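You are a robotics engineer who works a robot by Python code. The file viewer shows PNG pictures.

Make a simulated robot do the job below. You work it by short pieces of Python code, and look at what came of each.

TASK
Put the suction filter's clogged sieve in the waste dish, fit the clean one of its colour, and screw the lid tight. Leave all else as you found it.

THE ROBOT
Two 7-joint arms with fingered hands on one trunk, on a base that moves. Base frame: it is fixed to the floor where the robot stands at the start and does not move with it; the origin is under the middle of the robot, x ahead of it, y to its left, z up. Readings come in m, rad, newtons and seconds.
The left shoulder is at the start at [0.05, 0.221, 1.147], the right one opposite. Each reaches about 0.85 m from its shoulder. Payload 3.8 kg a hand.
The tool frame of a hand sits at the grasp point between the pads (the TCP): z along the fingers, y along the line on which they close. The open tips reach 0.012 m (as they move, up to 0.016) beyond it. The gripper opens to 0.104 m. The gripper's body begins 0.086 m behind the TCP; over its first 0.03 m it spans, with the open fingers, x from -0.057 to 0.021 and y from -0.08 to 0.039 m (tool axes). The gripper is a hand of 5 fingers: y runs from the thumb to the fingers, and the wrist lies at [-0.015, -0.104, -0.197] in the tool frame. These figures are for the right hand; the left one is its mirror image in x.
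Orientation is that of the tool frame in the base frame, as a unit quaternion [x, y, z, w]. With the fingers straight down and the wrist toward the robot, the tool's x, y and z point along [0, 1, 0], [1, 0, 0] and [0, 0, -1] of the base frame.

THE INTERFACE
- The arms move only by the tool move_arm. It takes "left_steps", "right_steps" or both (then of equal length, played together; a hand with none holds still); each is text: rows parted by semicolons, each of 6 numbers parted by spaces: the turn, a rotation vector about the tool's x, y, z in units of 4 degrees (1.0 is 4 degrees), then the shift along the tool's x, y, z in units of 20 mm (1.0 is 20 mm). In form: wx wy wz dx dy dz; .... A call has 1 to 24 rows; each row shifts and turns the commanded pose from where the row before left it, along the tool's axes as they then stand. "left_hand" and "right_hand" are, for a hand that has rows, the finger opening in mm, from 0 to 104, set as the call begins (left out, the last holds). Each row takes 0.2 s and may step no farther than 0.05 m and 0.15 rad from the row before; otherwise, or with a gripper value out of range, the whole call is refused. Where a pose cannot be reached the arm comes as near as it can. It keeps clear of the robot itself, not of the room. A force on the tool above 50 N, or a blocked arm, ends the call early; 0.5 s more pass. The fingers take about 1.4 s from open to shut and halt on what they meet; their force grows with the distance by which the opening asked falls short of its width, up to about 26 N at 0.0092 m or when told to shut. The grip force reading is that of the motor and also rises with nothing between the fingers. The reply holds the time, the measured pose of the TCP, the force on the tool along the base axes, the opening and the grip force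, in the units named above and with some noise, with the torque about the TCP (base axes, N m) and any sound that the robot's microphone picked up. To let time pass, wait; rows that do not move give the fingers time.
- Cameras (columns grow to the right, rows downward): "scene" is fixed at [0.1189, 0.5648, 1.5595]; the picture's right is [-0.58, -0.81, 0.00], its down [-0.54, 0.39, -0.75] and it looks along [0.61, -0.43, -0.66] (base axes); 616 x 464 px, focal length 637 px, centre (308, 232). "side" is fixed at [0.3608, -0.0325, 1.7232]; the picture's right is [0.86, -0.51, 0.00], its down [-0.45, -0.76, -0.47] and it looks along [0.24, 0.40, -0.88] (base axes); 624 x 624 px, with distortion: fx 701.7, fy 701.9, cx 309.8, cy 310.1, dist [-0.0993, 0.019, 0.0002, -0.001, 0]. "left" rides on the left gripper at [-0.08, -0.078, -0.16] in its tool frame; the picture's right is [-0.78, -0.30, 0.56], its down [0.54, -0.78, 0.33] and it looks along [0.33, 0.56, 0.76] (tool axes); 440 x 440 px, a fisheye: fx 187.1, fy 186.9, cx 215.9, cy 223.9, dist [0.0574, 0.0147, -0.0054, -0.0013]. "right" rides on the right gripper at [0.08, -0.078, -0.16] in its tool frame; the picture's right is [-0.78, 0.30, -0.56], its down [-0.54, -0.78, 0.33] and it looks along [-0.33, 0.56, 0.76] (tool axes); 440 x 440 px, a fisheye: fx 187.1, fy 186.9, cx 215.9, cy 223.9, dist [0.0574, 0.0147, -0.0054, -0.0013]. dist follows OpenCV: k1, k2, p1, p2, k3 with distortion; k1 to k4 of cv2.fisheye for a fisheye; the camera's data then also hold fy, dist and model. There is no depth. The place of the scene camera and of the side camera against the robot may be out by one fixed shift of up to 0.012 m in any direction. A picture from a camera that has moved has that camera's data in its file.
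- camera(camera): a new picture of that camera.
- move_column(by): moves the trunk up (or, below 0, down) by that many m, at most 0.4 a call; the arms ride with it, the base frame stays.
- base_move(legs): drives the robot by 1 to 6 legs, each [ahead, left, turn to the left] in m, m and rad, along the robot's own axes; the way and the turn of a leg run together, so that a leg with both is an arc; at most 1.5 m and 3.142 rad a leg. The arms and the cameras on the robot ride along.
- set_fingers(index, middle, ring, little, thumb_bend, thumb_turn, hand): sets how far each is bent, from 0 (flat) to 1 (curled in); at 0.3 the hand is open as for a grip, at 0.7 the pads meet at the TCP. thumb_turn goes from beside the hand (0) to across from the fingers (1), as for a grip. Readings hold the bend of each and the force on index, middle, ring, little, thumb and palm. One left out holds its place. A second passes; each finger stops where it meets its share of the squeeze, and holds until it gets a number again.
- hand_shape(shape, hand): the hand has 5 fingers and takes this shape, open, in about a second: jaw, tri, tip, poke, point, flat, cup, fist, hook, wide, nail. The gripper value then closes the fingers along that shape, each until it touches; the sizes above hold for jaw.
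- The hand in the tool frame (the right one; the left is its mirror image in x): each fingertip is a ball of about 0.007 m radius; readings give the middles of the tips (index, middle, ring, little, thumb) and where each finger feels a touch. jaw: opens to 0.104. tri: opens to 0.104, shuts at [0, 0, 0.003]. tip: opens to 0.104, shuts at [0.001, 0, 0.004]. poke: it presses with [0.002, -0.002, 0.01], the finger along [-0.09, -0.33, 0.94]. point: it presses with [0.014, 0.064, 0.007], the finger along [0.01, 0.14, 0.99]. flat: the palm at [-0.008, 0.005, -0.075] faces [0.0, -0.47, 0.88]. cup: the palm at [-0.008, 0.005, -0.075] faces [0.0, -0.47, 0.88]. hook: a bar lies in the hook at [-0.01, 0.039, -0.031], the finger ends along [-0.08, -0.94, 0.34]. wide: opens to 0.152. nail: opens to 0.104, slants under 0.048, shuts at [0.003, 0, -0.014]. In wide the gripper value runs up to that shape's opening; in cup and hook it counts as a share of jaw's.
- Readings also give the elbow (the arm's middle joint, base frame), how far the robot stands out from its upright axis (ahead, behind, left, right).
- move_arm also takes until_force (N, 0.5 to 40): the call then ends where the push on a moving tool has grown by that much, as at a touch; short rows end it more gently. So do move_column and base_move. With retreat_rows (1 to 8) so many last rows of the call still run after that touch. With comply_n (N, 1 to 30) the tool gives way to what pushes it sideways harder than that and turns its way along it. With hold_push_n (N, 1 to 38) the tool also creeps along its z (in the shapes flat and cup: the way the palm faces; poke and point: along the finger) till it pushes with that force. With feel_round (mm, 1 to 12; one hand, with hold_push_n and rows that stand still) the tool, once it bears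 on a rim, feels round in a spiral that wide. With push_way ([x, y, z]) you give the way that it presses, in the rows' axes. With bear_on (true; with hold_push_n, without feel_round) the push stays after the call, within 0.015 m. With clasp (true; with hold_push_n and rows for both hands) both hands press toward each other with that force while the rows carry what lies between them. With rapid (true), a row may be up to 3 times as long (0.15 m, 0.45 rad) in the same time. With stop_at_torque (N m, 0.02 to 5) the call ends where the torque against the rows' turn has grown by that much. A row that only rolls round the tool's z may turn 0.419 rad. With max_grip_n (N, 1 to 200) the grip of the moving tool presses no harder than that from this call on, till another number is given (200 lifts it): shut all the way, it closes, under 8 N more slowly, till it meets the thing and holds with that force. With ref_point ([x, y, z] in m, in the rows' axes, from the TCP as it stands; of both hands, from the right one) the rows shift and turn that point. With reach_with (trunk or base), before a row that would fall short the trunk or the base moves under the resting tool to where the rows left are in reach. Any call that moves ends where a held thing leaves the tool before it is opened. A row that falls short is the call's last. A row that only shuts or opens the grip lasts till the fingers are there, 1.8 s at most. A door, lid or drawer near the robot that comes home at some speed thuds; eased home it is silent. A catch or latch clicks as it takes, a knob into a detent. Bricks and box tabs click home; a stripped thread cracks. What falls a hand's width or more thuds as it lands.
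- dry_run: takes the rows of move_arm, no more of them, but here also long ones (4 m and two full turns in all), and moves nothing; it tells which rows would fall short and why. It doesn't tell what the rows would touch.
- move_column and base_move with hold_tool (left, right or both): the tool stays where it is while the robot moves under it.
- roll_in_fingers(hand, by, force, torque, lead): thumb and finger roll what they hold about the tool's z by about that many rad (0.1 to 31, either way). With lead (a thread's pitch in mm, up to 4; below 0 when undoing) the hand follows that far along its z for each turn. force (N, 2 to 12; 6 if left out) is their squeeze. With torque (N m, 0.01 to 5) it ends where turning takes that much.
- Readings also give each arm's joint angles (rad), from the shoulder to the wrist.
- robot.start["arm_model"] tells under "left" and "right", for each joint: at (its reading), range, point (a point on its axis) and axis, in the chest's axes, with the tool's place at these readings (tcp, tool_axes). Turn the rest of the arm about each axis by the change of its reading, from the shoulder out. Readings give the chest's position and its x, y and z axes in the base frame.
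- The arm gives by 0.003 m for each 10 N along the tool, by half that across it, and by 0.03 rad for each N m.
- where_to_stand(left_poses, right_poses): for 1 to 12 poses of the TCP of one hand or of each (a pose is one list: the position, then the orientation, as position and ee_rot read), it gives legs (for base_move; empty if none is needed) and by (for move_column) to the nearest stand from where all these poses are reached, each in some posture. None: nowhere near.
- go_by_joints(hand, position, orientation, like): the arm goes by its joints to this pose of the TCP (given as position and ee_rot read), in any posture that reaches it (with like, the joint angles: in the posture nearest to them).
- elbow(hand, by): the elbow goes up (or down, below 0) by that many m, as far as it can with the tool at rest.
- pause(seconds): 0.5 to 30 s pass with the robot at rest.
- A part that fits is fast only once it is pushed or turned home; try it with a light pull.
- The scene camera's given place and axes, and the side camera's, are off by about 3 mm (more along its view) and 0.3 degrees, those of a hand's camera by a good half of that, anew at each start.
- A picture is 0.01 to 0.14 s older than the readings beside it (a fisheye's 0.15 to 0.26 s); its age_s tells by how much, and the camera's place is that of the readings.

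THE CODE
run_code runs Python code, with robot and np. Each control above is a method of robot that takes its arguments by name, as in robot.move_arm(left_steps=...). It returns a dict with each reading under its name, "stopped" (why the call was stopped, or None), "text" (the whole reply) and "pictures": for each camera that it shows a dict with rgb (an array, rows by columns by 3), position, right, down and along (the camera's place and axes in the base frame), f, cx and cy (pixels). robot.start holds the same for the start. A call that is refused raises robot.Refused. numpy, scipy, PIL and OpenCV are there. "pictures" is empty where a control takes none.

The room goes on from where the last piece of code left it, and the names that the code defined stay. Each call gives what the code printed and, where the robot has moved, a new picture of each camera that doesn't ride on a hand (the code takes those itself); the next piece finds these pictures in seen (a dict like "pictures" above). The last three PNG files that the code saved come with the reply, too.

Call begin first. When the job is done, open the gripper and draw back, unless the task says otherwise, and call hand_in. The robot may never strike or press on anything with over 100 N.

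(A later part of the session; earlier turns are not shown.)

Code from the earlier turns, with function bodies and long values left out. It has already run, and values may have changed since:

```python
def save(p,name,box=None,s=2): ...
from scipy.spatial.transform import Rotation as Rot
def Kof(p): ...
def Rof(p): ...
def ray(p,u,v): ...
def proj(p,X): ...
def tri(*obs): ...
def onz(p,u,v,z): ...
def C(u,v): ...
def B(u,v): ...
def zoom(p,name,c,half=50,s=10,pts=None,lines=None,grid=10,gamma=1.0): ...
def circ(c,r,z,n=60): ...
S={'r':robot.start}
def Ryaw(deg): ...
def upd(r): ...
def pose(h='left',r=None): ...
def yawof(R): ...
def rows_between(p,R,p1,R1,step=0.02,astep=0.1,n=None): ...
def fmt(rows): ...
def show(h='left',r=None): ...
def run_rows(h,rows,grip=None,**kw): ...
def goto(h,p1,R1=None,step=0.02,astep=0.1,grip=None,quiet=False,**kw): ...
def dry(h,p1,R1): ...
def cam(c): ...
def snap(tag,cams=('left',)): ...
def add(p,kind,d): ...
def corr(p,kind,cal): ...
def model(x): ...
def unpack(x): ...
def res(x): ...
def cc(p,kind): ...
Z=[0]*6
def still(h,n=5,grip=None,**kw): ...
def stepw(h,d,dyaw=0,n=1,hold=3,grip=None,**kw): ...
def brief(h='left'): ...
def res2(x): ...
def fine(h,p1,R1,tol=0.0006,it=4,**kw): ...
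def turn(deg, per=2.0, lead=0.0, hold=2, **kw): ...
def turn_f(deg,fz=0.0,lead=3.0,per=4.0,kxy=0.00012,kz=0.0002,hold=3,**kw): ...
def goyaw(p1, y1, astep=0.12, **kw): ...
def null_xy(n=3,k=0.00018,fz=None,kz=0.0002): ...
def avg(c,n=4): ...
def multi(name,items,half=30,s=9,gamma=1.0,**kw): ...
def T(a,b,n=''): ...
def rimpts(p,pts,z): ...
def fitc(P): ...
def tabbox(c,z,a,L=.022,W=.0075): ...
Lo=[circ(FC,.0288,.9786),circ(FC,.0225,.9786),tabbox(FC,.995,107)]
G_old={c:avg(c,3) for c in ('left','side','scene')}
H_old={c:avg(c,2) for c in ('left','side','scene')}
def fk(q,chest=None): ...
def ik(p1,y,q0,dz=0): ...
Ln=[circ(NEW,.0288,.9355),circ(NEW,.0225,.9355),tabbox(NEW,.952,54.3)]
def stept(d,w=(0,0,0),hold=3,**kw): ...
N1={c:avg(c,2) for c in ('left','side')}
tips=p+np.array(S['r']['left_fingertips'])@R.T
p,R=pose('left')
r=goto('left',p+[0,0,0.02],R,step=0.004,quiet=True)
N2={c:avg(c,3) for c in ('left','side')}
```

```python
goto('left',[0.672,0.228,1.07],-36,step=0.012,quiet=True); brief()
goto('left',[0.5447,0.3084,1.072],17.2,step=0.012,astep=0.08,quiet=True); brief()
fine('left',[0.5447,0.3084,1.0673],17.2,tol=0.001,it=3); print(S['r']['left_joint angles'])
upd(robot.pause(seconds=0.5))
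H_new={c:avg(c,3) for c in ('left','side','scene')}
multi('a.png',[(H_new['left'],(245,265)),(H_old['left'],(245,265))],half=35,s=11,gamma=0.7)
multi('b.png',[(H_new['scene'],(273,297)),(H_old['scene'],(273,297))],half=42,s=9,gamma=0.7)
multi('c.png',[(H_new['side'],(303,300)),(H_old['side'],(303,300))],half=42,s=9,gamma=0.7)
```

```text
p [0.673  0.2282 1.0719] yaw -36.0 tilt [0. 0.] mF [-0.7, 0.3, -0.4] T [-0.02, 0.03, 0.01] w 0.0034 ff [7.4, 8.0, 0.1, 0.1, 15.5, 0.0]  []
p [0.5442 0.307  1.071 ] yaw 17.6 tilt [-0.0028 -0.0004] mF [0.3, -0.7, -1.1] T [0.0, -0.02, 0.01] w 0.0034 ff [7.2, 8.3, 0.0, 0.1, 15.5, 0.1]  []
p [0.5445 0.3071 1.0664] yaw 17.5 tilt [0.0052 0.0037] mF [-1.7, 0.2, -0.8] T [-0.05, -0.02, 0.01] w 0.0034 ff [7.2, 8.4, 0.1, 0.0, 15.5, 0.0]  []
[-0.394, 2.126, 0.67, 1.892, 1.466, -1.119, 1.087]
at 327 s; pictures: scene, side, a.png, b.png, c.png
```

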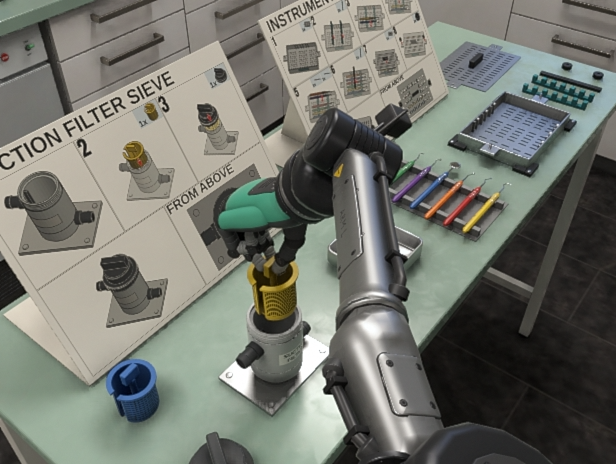

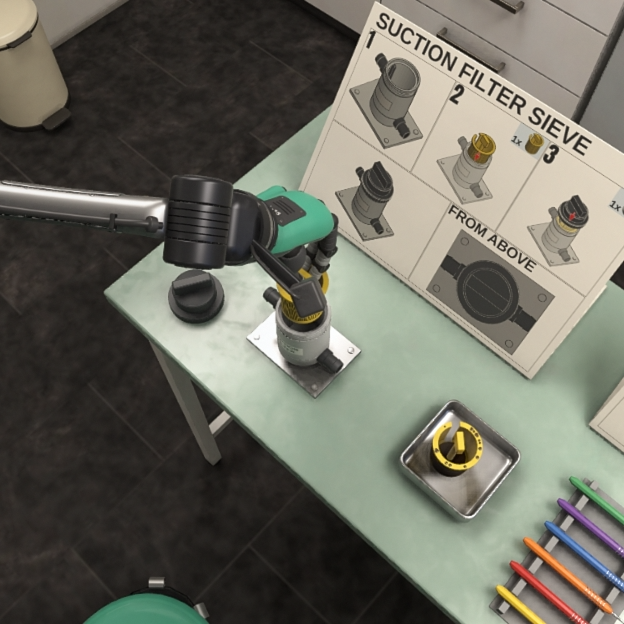

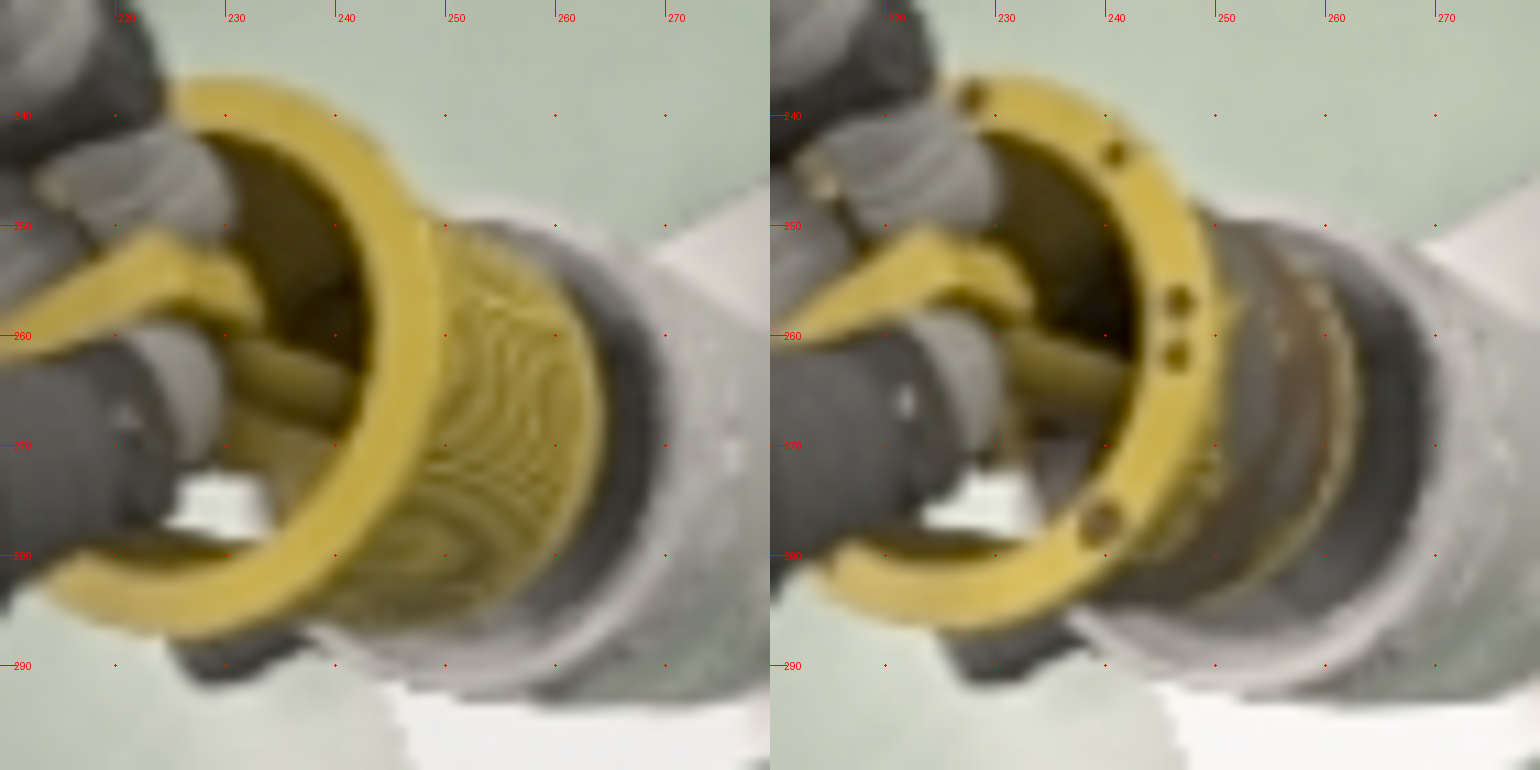

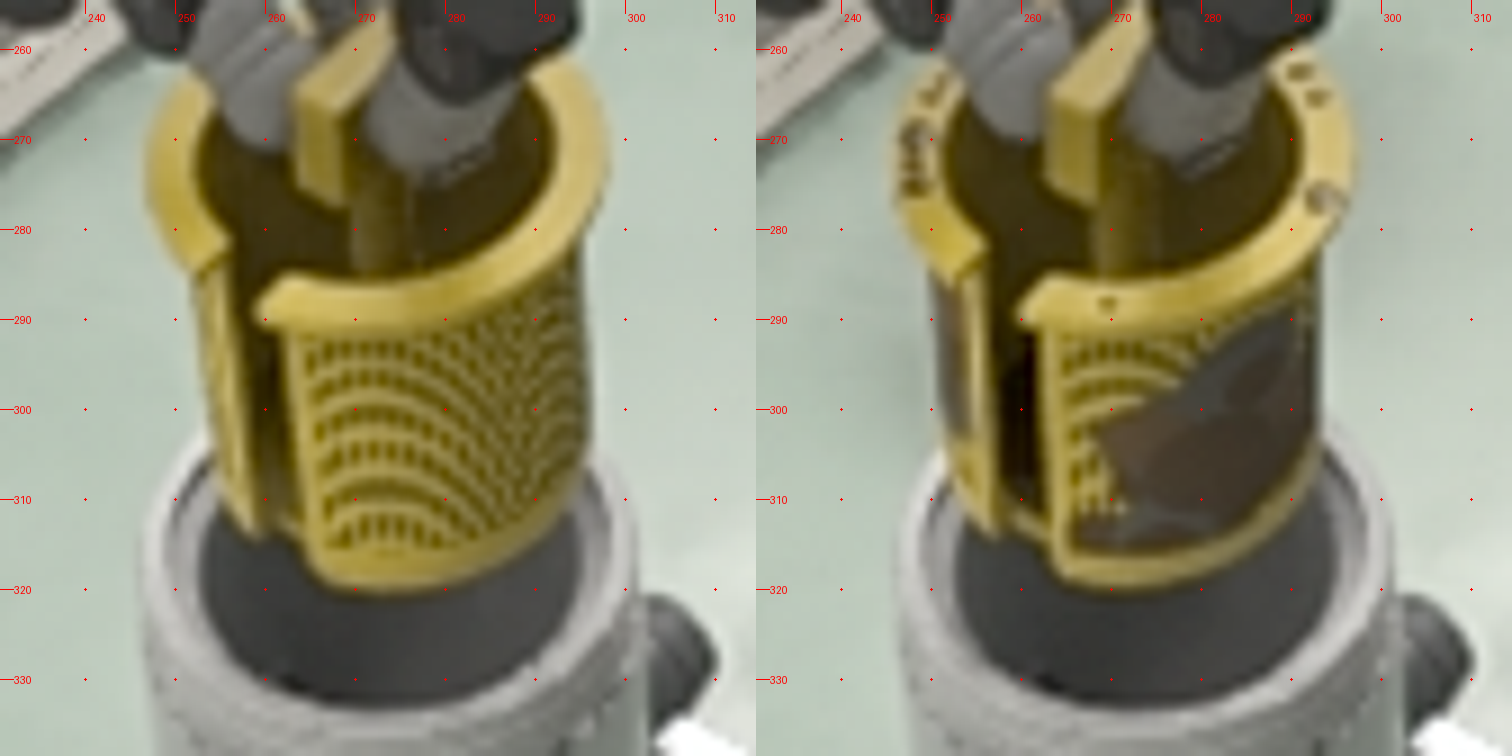

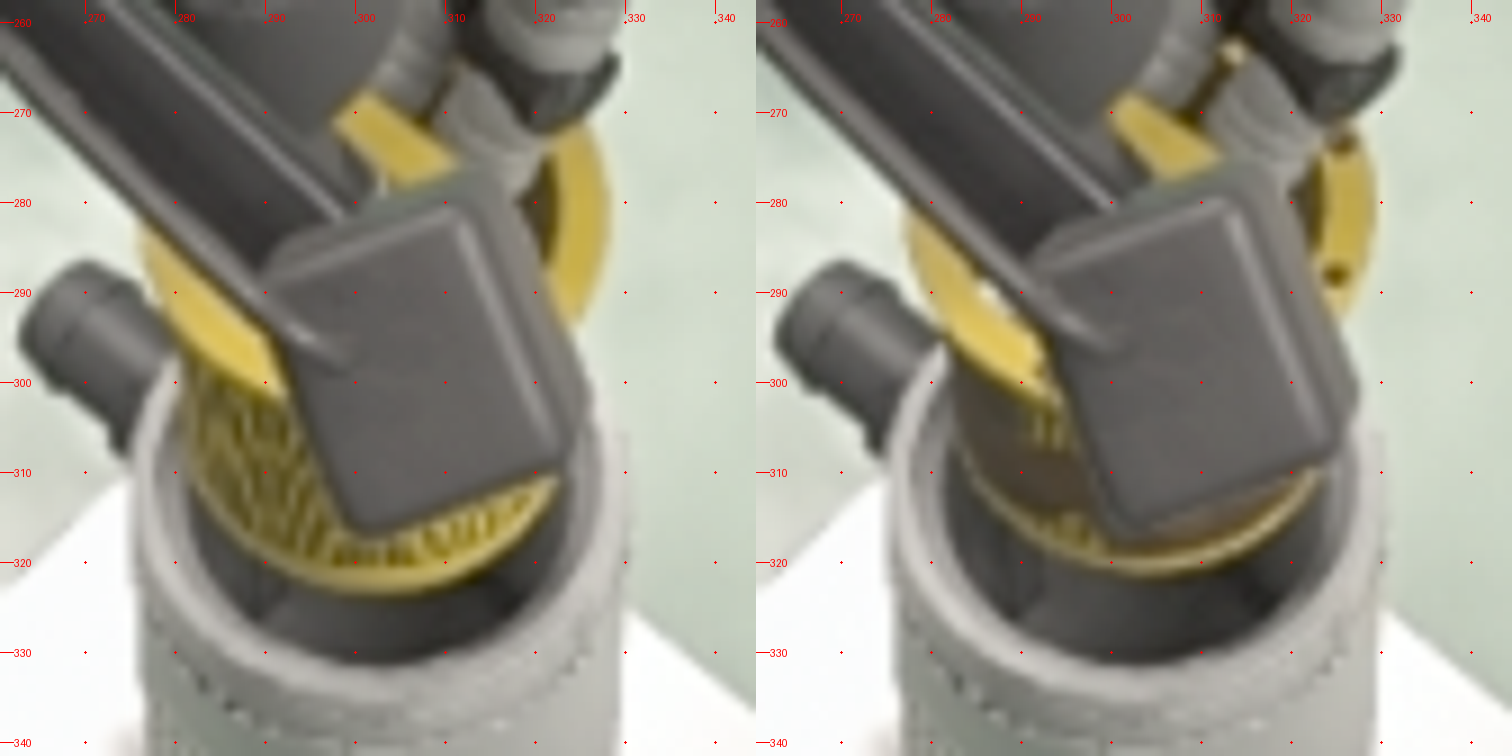

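```python
def tiltshift(tx,ty,d,dyaw=0,n=2,hold=3,**kw):
    # tx,ty: how far (rad) the downward axis should swing toward +x,+y of the base; d in mm (base)
    p,R=pose('left'); w=np.array([ty,-tx,np.radians(dyaw)])
    R1=Rot.from_rotvec(w).as_matrix()@R
    r=run_rows('left',rows_between(p,R,p+np.array(d)/1000,R1,n=n)+[Z]*hold,**kw); brief(); return r
tiltshift(0.021,0.034,[1.3,-0.3,-14],dyaw=-0.3,n=4)
upd(robot.pause(seconds=0.4))
def sieve_lines(c,zr): return [circ(c,.0291,zr),circ(c,.0225,zr),circ(c,.0245,zr-.052)]
FS=np.array([0.5456,0.3093])
Lh=[circ(FS,.0255,.9755),circ(FS,.0325,.9795)]
def look(n=2):
    I={c:avg(c,n) for c in ('left','side','scene')}; zr=pose('left')[0][2]-0.0152
    for c,nm,ce in (('scene','a',(273,303)),('side','b',(303,303)),('left','c',(243,265))):
        zoom(I[c],nm+'.png',ce,38,14,gamma=0.7,lines=sieve_lines(FS,zr)+Lh)
    return I
I=look()
```

```text
p [0.5462 0.3075 1.0544] yaw 17.0 tilt [0.0258 0.0281] mF [-0.14, -0.19, -0.01] T [-0.01, -0.02, 0.0] w 0.0028 ff [6.7, 8.2, 0.0, 0.0, 14.8, 0.0]  []
Traceback (most recent call last):
  File "code43", line 8, in <module>
    upd(robot.pause(seconds=0.4))
        ~~~~~~~~~~~^^^^^^^^^^^^^
Refused: 0.4 is not a number from 0.5 to 30
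at 328 s; pictures: scene, side
```

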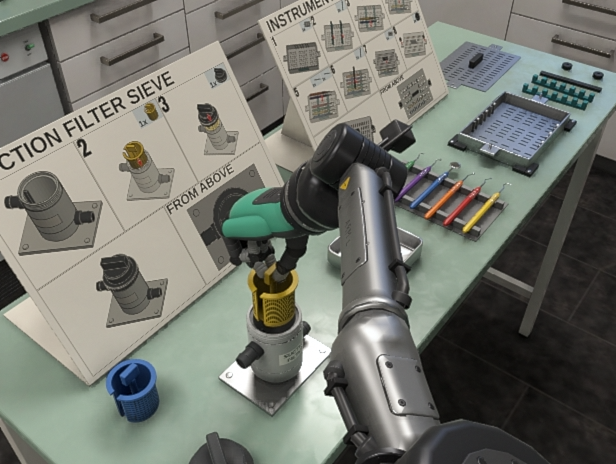

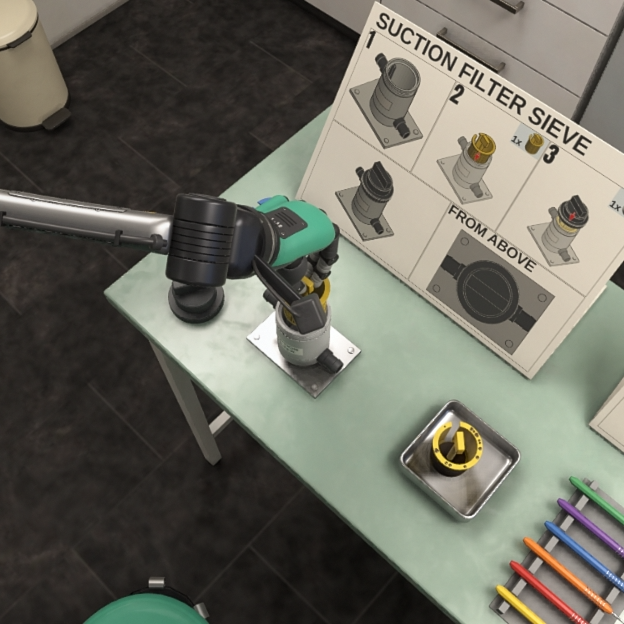

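```python
upd(robot.pause(seconds=0.5))
def sieve_lines(c,zr): return [circ(c,.0291,zr),circ(c,.0225,zr),circ(c,.0245,zr-.052)]
FS=np.array([0.5456,0.3093])
Lh=[circ(FS,.0255,.9755),circ(FS,.0325,.9795)]
def look(n=2):
    I={c:avg(c,n) for c in ('left','side','scene')}; zr=pose('left')[0][2]-0.0152
    for c,nm,ce in (('scene','a',(273,303)),('side','b',(303,303)),('left','c',(243,265))):
        zoom(I[c],nm+'.png',ce,38,14,gamma=0.7,lines=sieve_lines(FS,zr)+Lh)
    return I
I=look()
```

```text
at 329 s; pictures: scene, side, a.png, b.png, c.png
```

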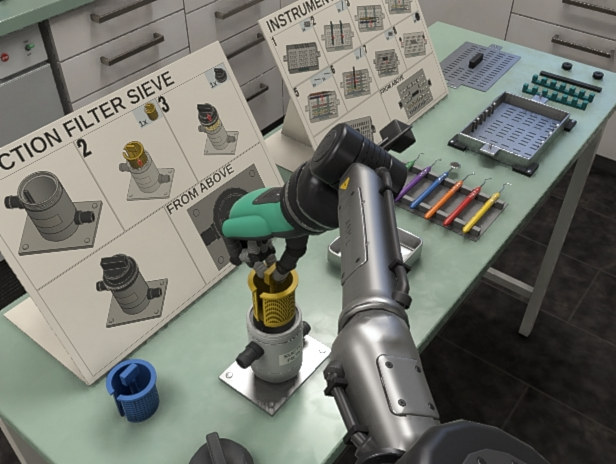

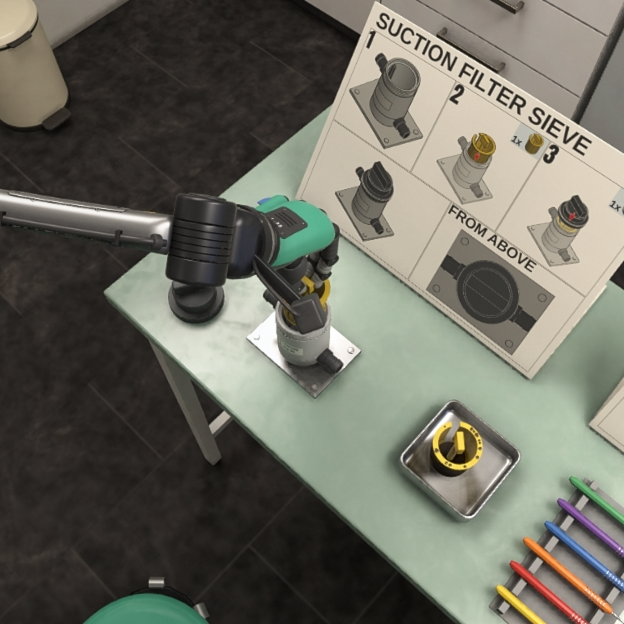

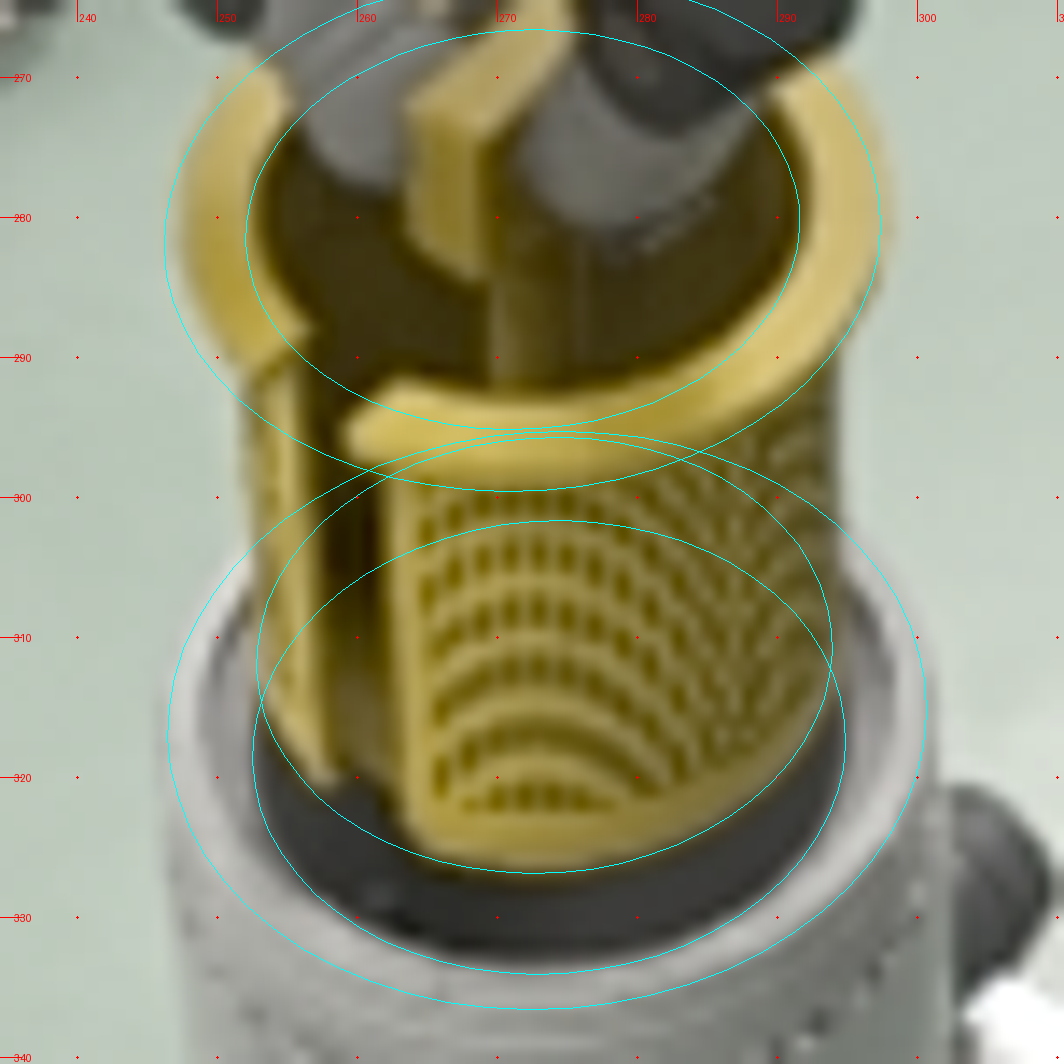

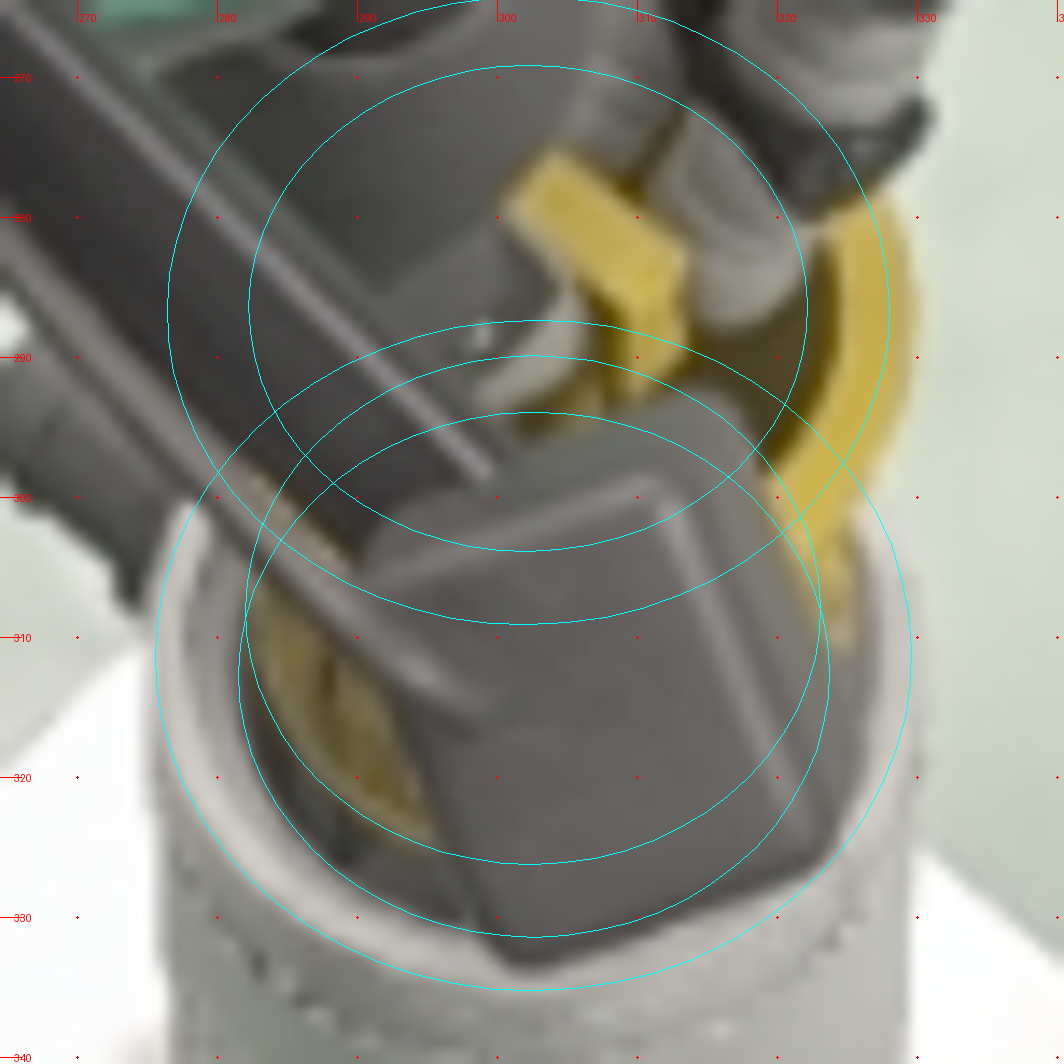

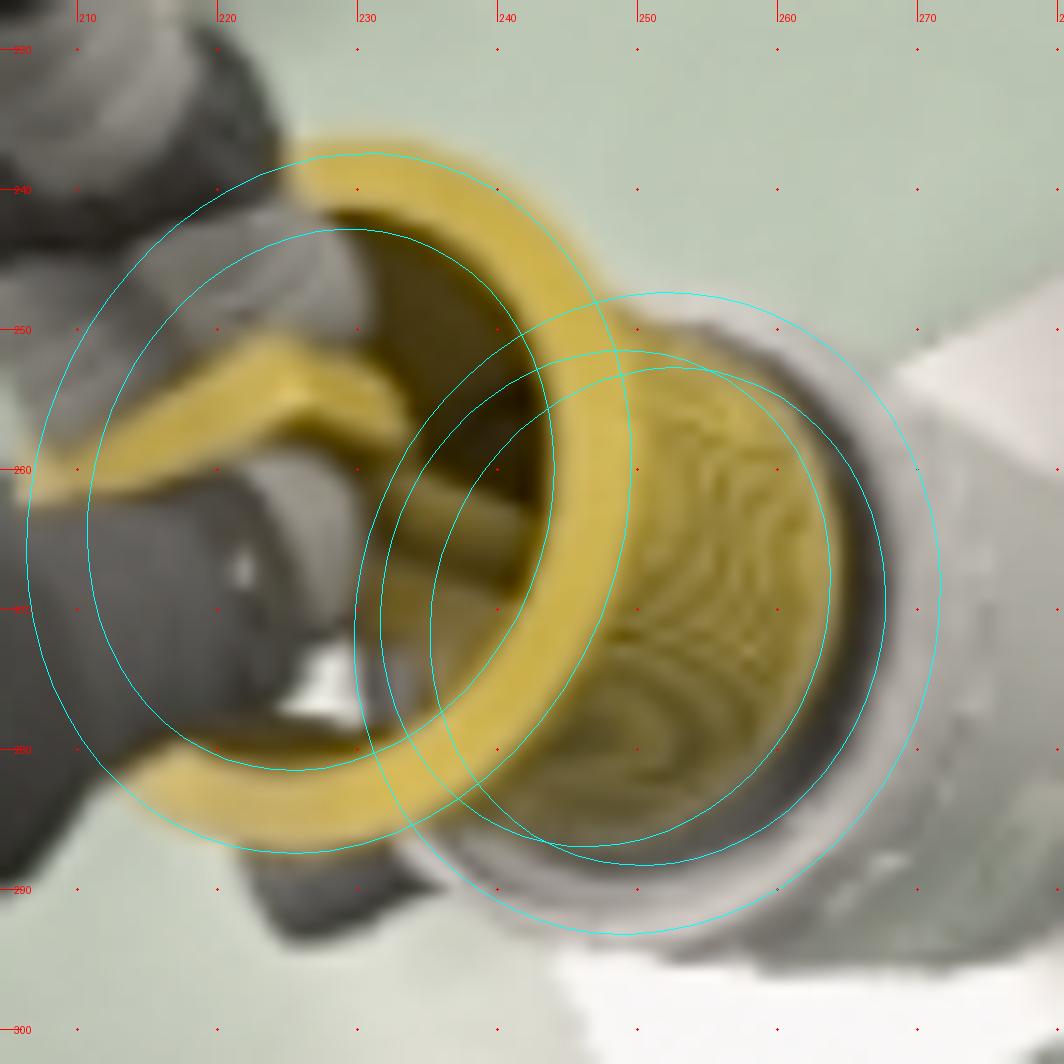

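```python
tiltshift(0.008,-0.01,[-1.6,1.4,-7],n=3)
upd(robot.pause(seconds=0.5))
I=look()
```

```text
p [0.5455 0.3094 1.0481] yaw 16.9 tilt [0.0335 0.025 ] mF [0.07, -0.13, 0.23] T [0.03, 0.0, -0.01] w 0.0022 ff [6.1, 8.6, 0.1, 0.0, 14.6, 0.1]  []
at 330 s; pictures: scene, side, a.png, b.png, c.png
```

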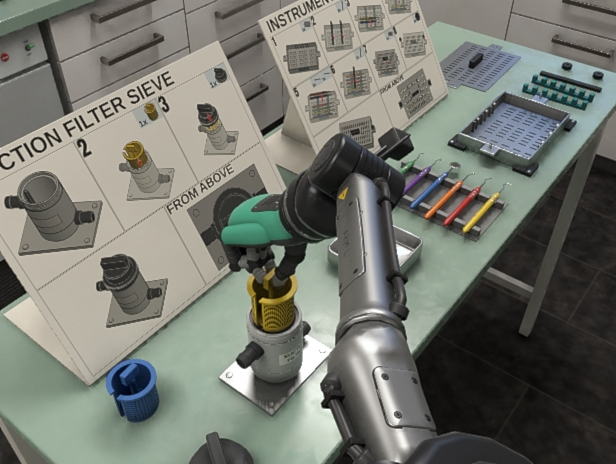

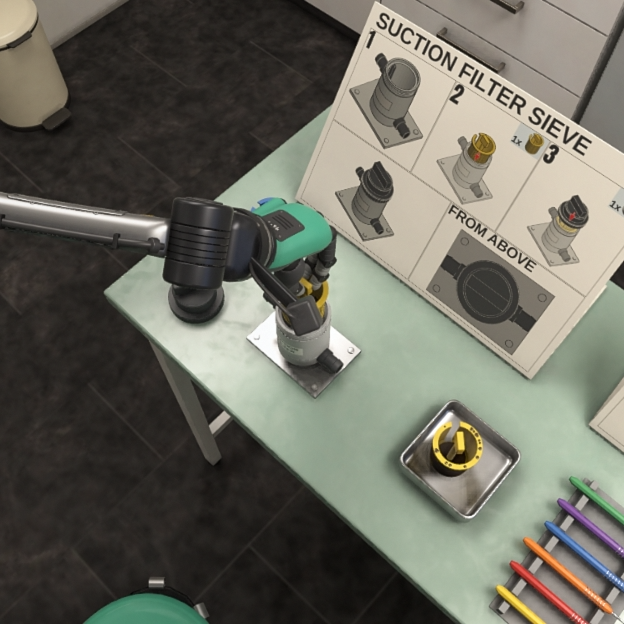

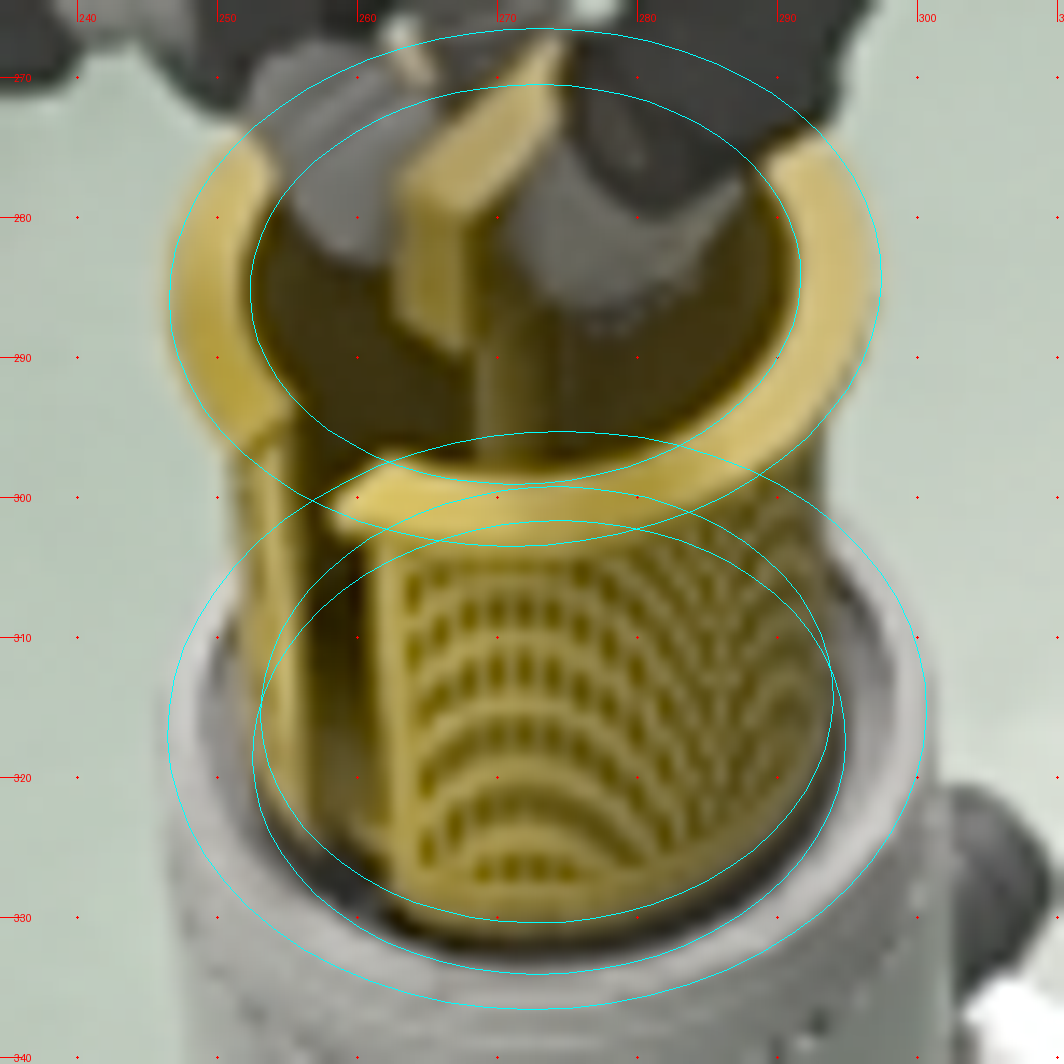

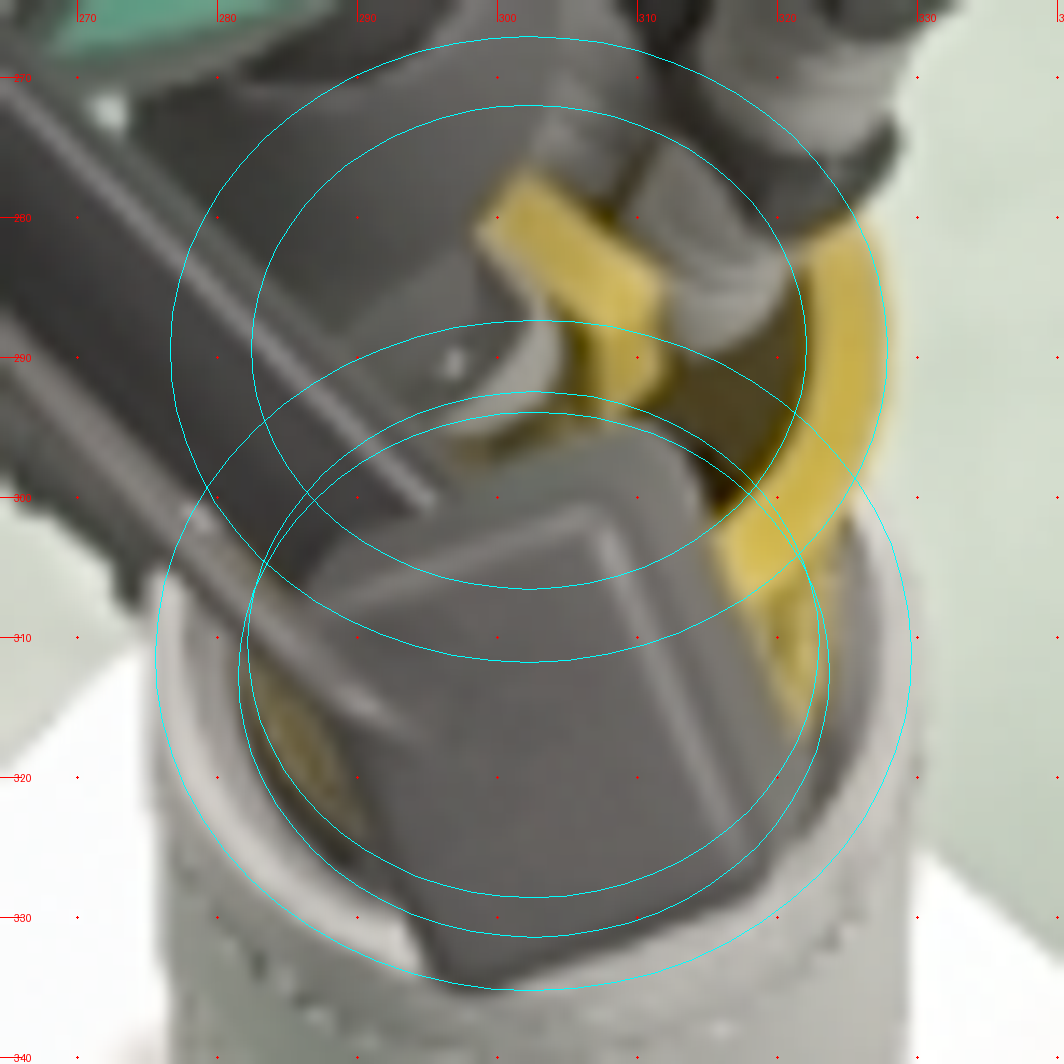

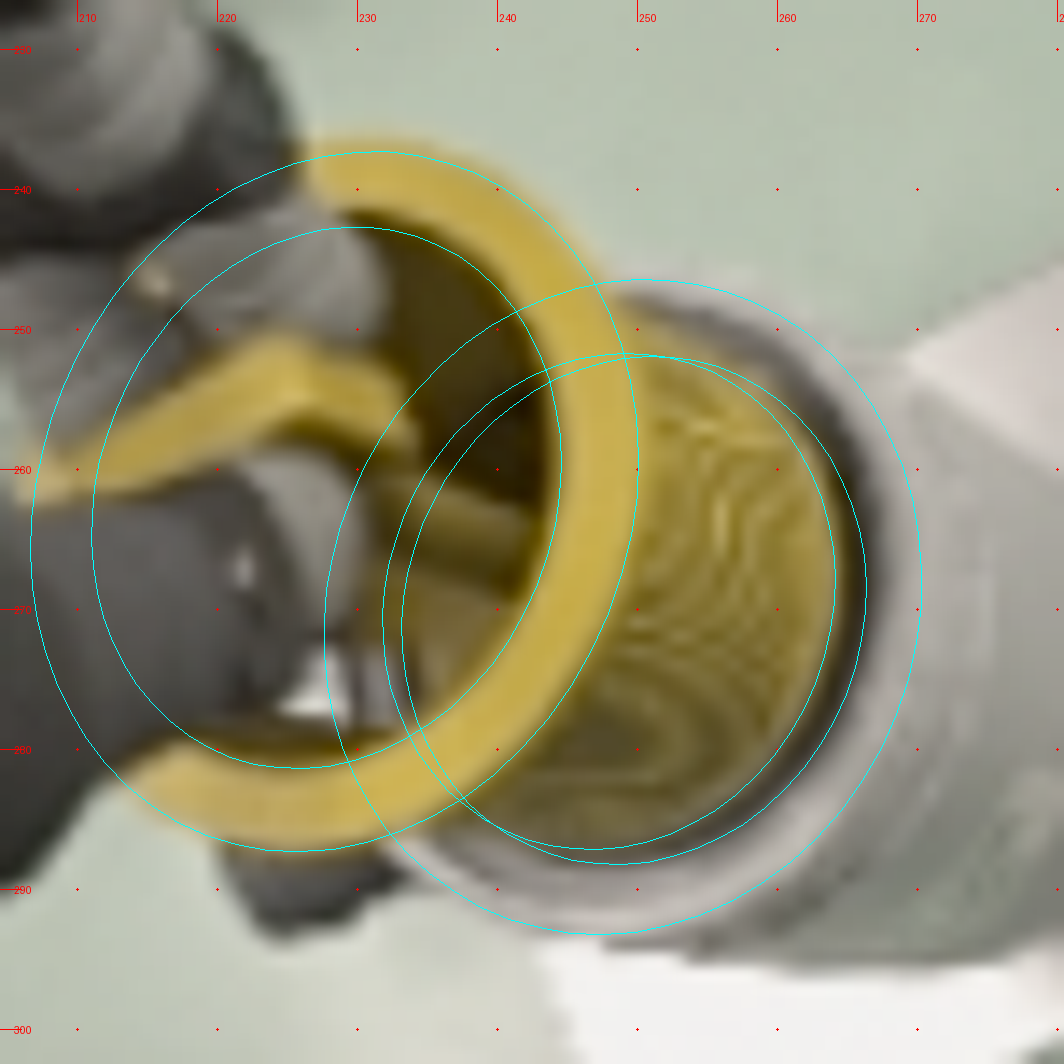

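```python
stepw('left',[-0.0004,-0.0006,-0.002],hold=3); brief()
for i in range(10):
    r=stepw('left',[0,0,-0.002],n=2,hold=3); brief()
    if np.linalg.norm(r['left_mean force'])>1.8: break
I=look()
```

```text
p [0.5445 0.3078 1.0441] yaw 16.9 tilt [0.0335 0.025 ] mF [-0.09, 0.02, -0.21] T [0.0, 0.0, -0.04] w 0.0019 ff [5.9, 8.9, 0.0, 0.0, 14.9, 0.0]  []
p [0.5442 0.3075 1.0429] yaw 16.9 tilt [0.0351 0.0238] mF [-0.04, 0.02, -0.07] T [-0.02, 0.0, 0.04] w 0.0019 ff [5.9, 9.0, 0.0, 0.1, 14.8, 0.0]  []
p [0.5441 0.3075 1.0409] yaw 16.9 tilt [0.0351 0.0238] mF [-0.45, 0.02, -0.07] T [0.04, -0.03, 0.01] w 0.0019 ff [5.9, 9.0, 0.0, 0.1, 15.0, 0.0]  []
p [0.5439 0.3085 1.0383] yaw 16.9 tilt [0.0351 0.0238] mF [-0.06, 0.25, 0.1] T [0.0, -0.01, 0.01] w 0.0023 ff [6.4, 8.1, 0.0, 0.0, 14.4, 0.0]  []
p [0.5442 0.3074 1.0363] yaw 16.9 tilt [0.0335 0.025 ] mF [0.24, -0.38, -0.28] T [-0.01, -0.03, -0.02] w 0.003 ff [7.5, 6.6, 0.0, 0.0, 14.2, 0.1]  []
p [0.5437 0.308  1.0347] yaw 16.9 tilt [0.0335 0.025 ] mF [-0.05, -0.17, -0.35] T [-0.01, -0.02, -0.01] w 0.003 ff [7.5, 7.3, 0.0, 0.0, 14.8, 0.0]  []
p [0.5445 0.3087 1.0321] yaw 16.9 tilt [0.0335 0.025 ] mF [-0.19, -0.09, -0.04] T [-0.01, 0.02, 0.01] w 0.003 ff [7.5, 7.2, 0.0, 0.1, 14.7, 0.0]  []
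p [0.5446 0.3079 1.0305] yaw 16.9 tilt [0.0335 0.025 ] mF [-0.11, -0.35, -0.38] T [-0.01, 0.0, 0.0] w 0.0025 ff [7.3, 7.3, 0.0, 0.1, 14.4, 0.0]  []
p [0.5443 0.3102 1.03  ] yaw 16.9 tilt [0.0351 0.0238] mF [-0.02, 0.07, -0.55] T [0.01, 0.0, 0.0] w 0.0025 ff [7.4, 7.3, 0.0, 0.1, 14.5, 0.0]  []
p [0.5454 0.3096 1.0263] yaw 16.9 tilt [0.0335 0.025 ] mF [0.02, 0.06, -0.37] T [0.0, 0.0, 0.02] w 0.0025 ff [7.3, 7.5, 0.1, 0.1, 14.8, 0.1]  []
p [0.5452 0.3093 1.024 ] yaw 16.9 tilt [0.0335 0.025 ] mF [0.26, 0.15, -0.04] T [0.01, -0.03, 0.02] w 0.0026 ff [7.6, 7.8, 0.1, 0.0, 15.2, 0.1]  []
at 342 s; pictures: scene, side, a.png, b.png, c.png
```

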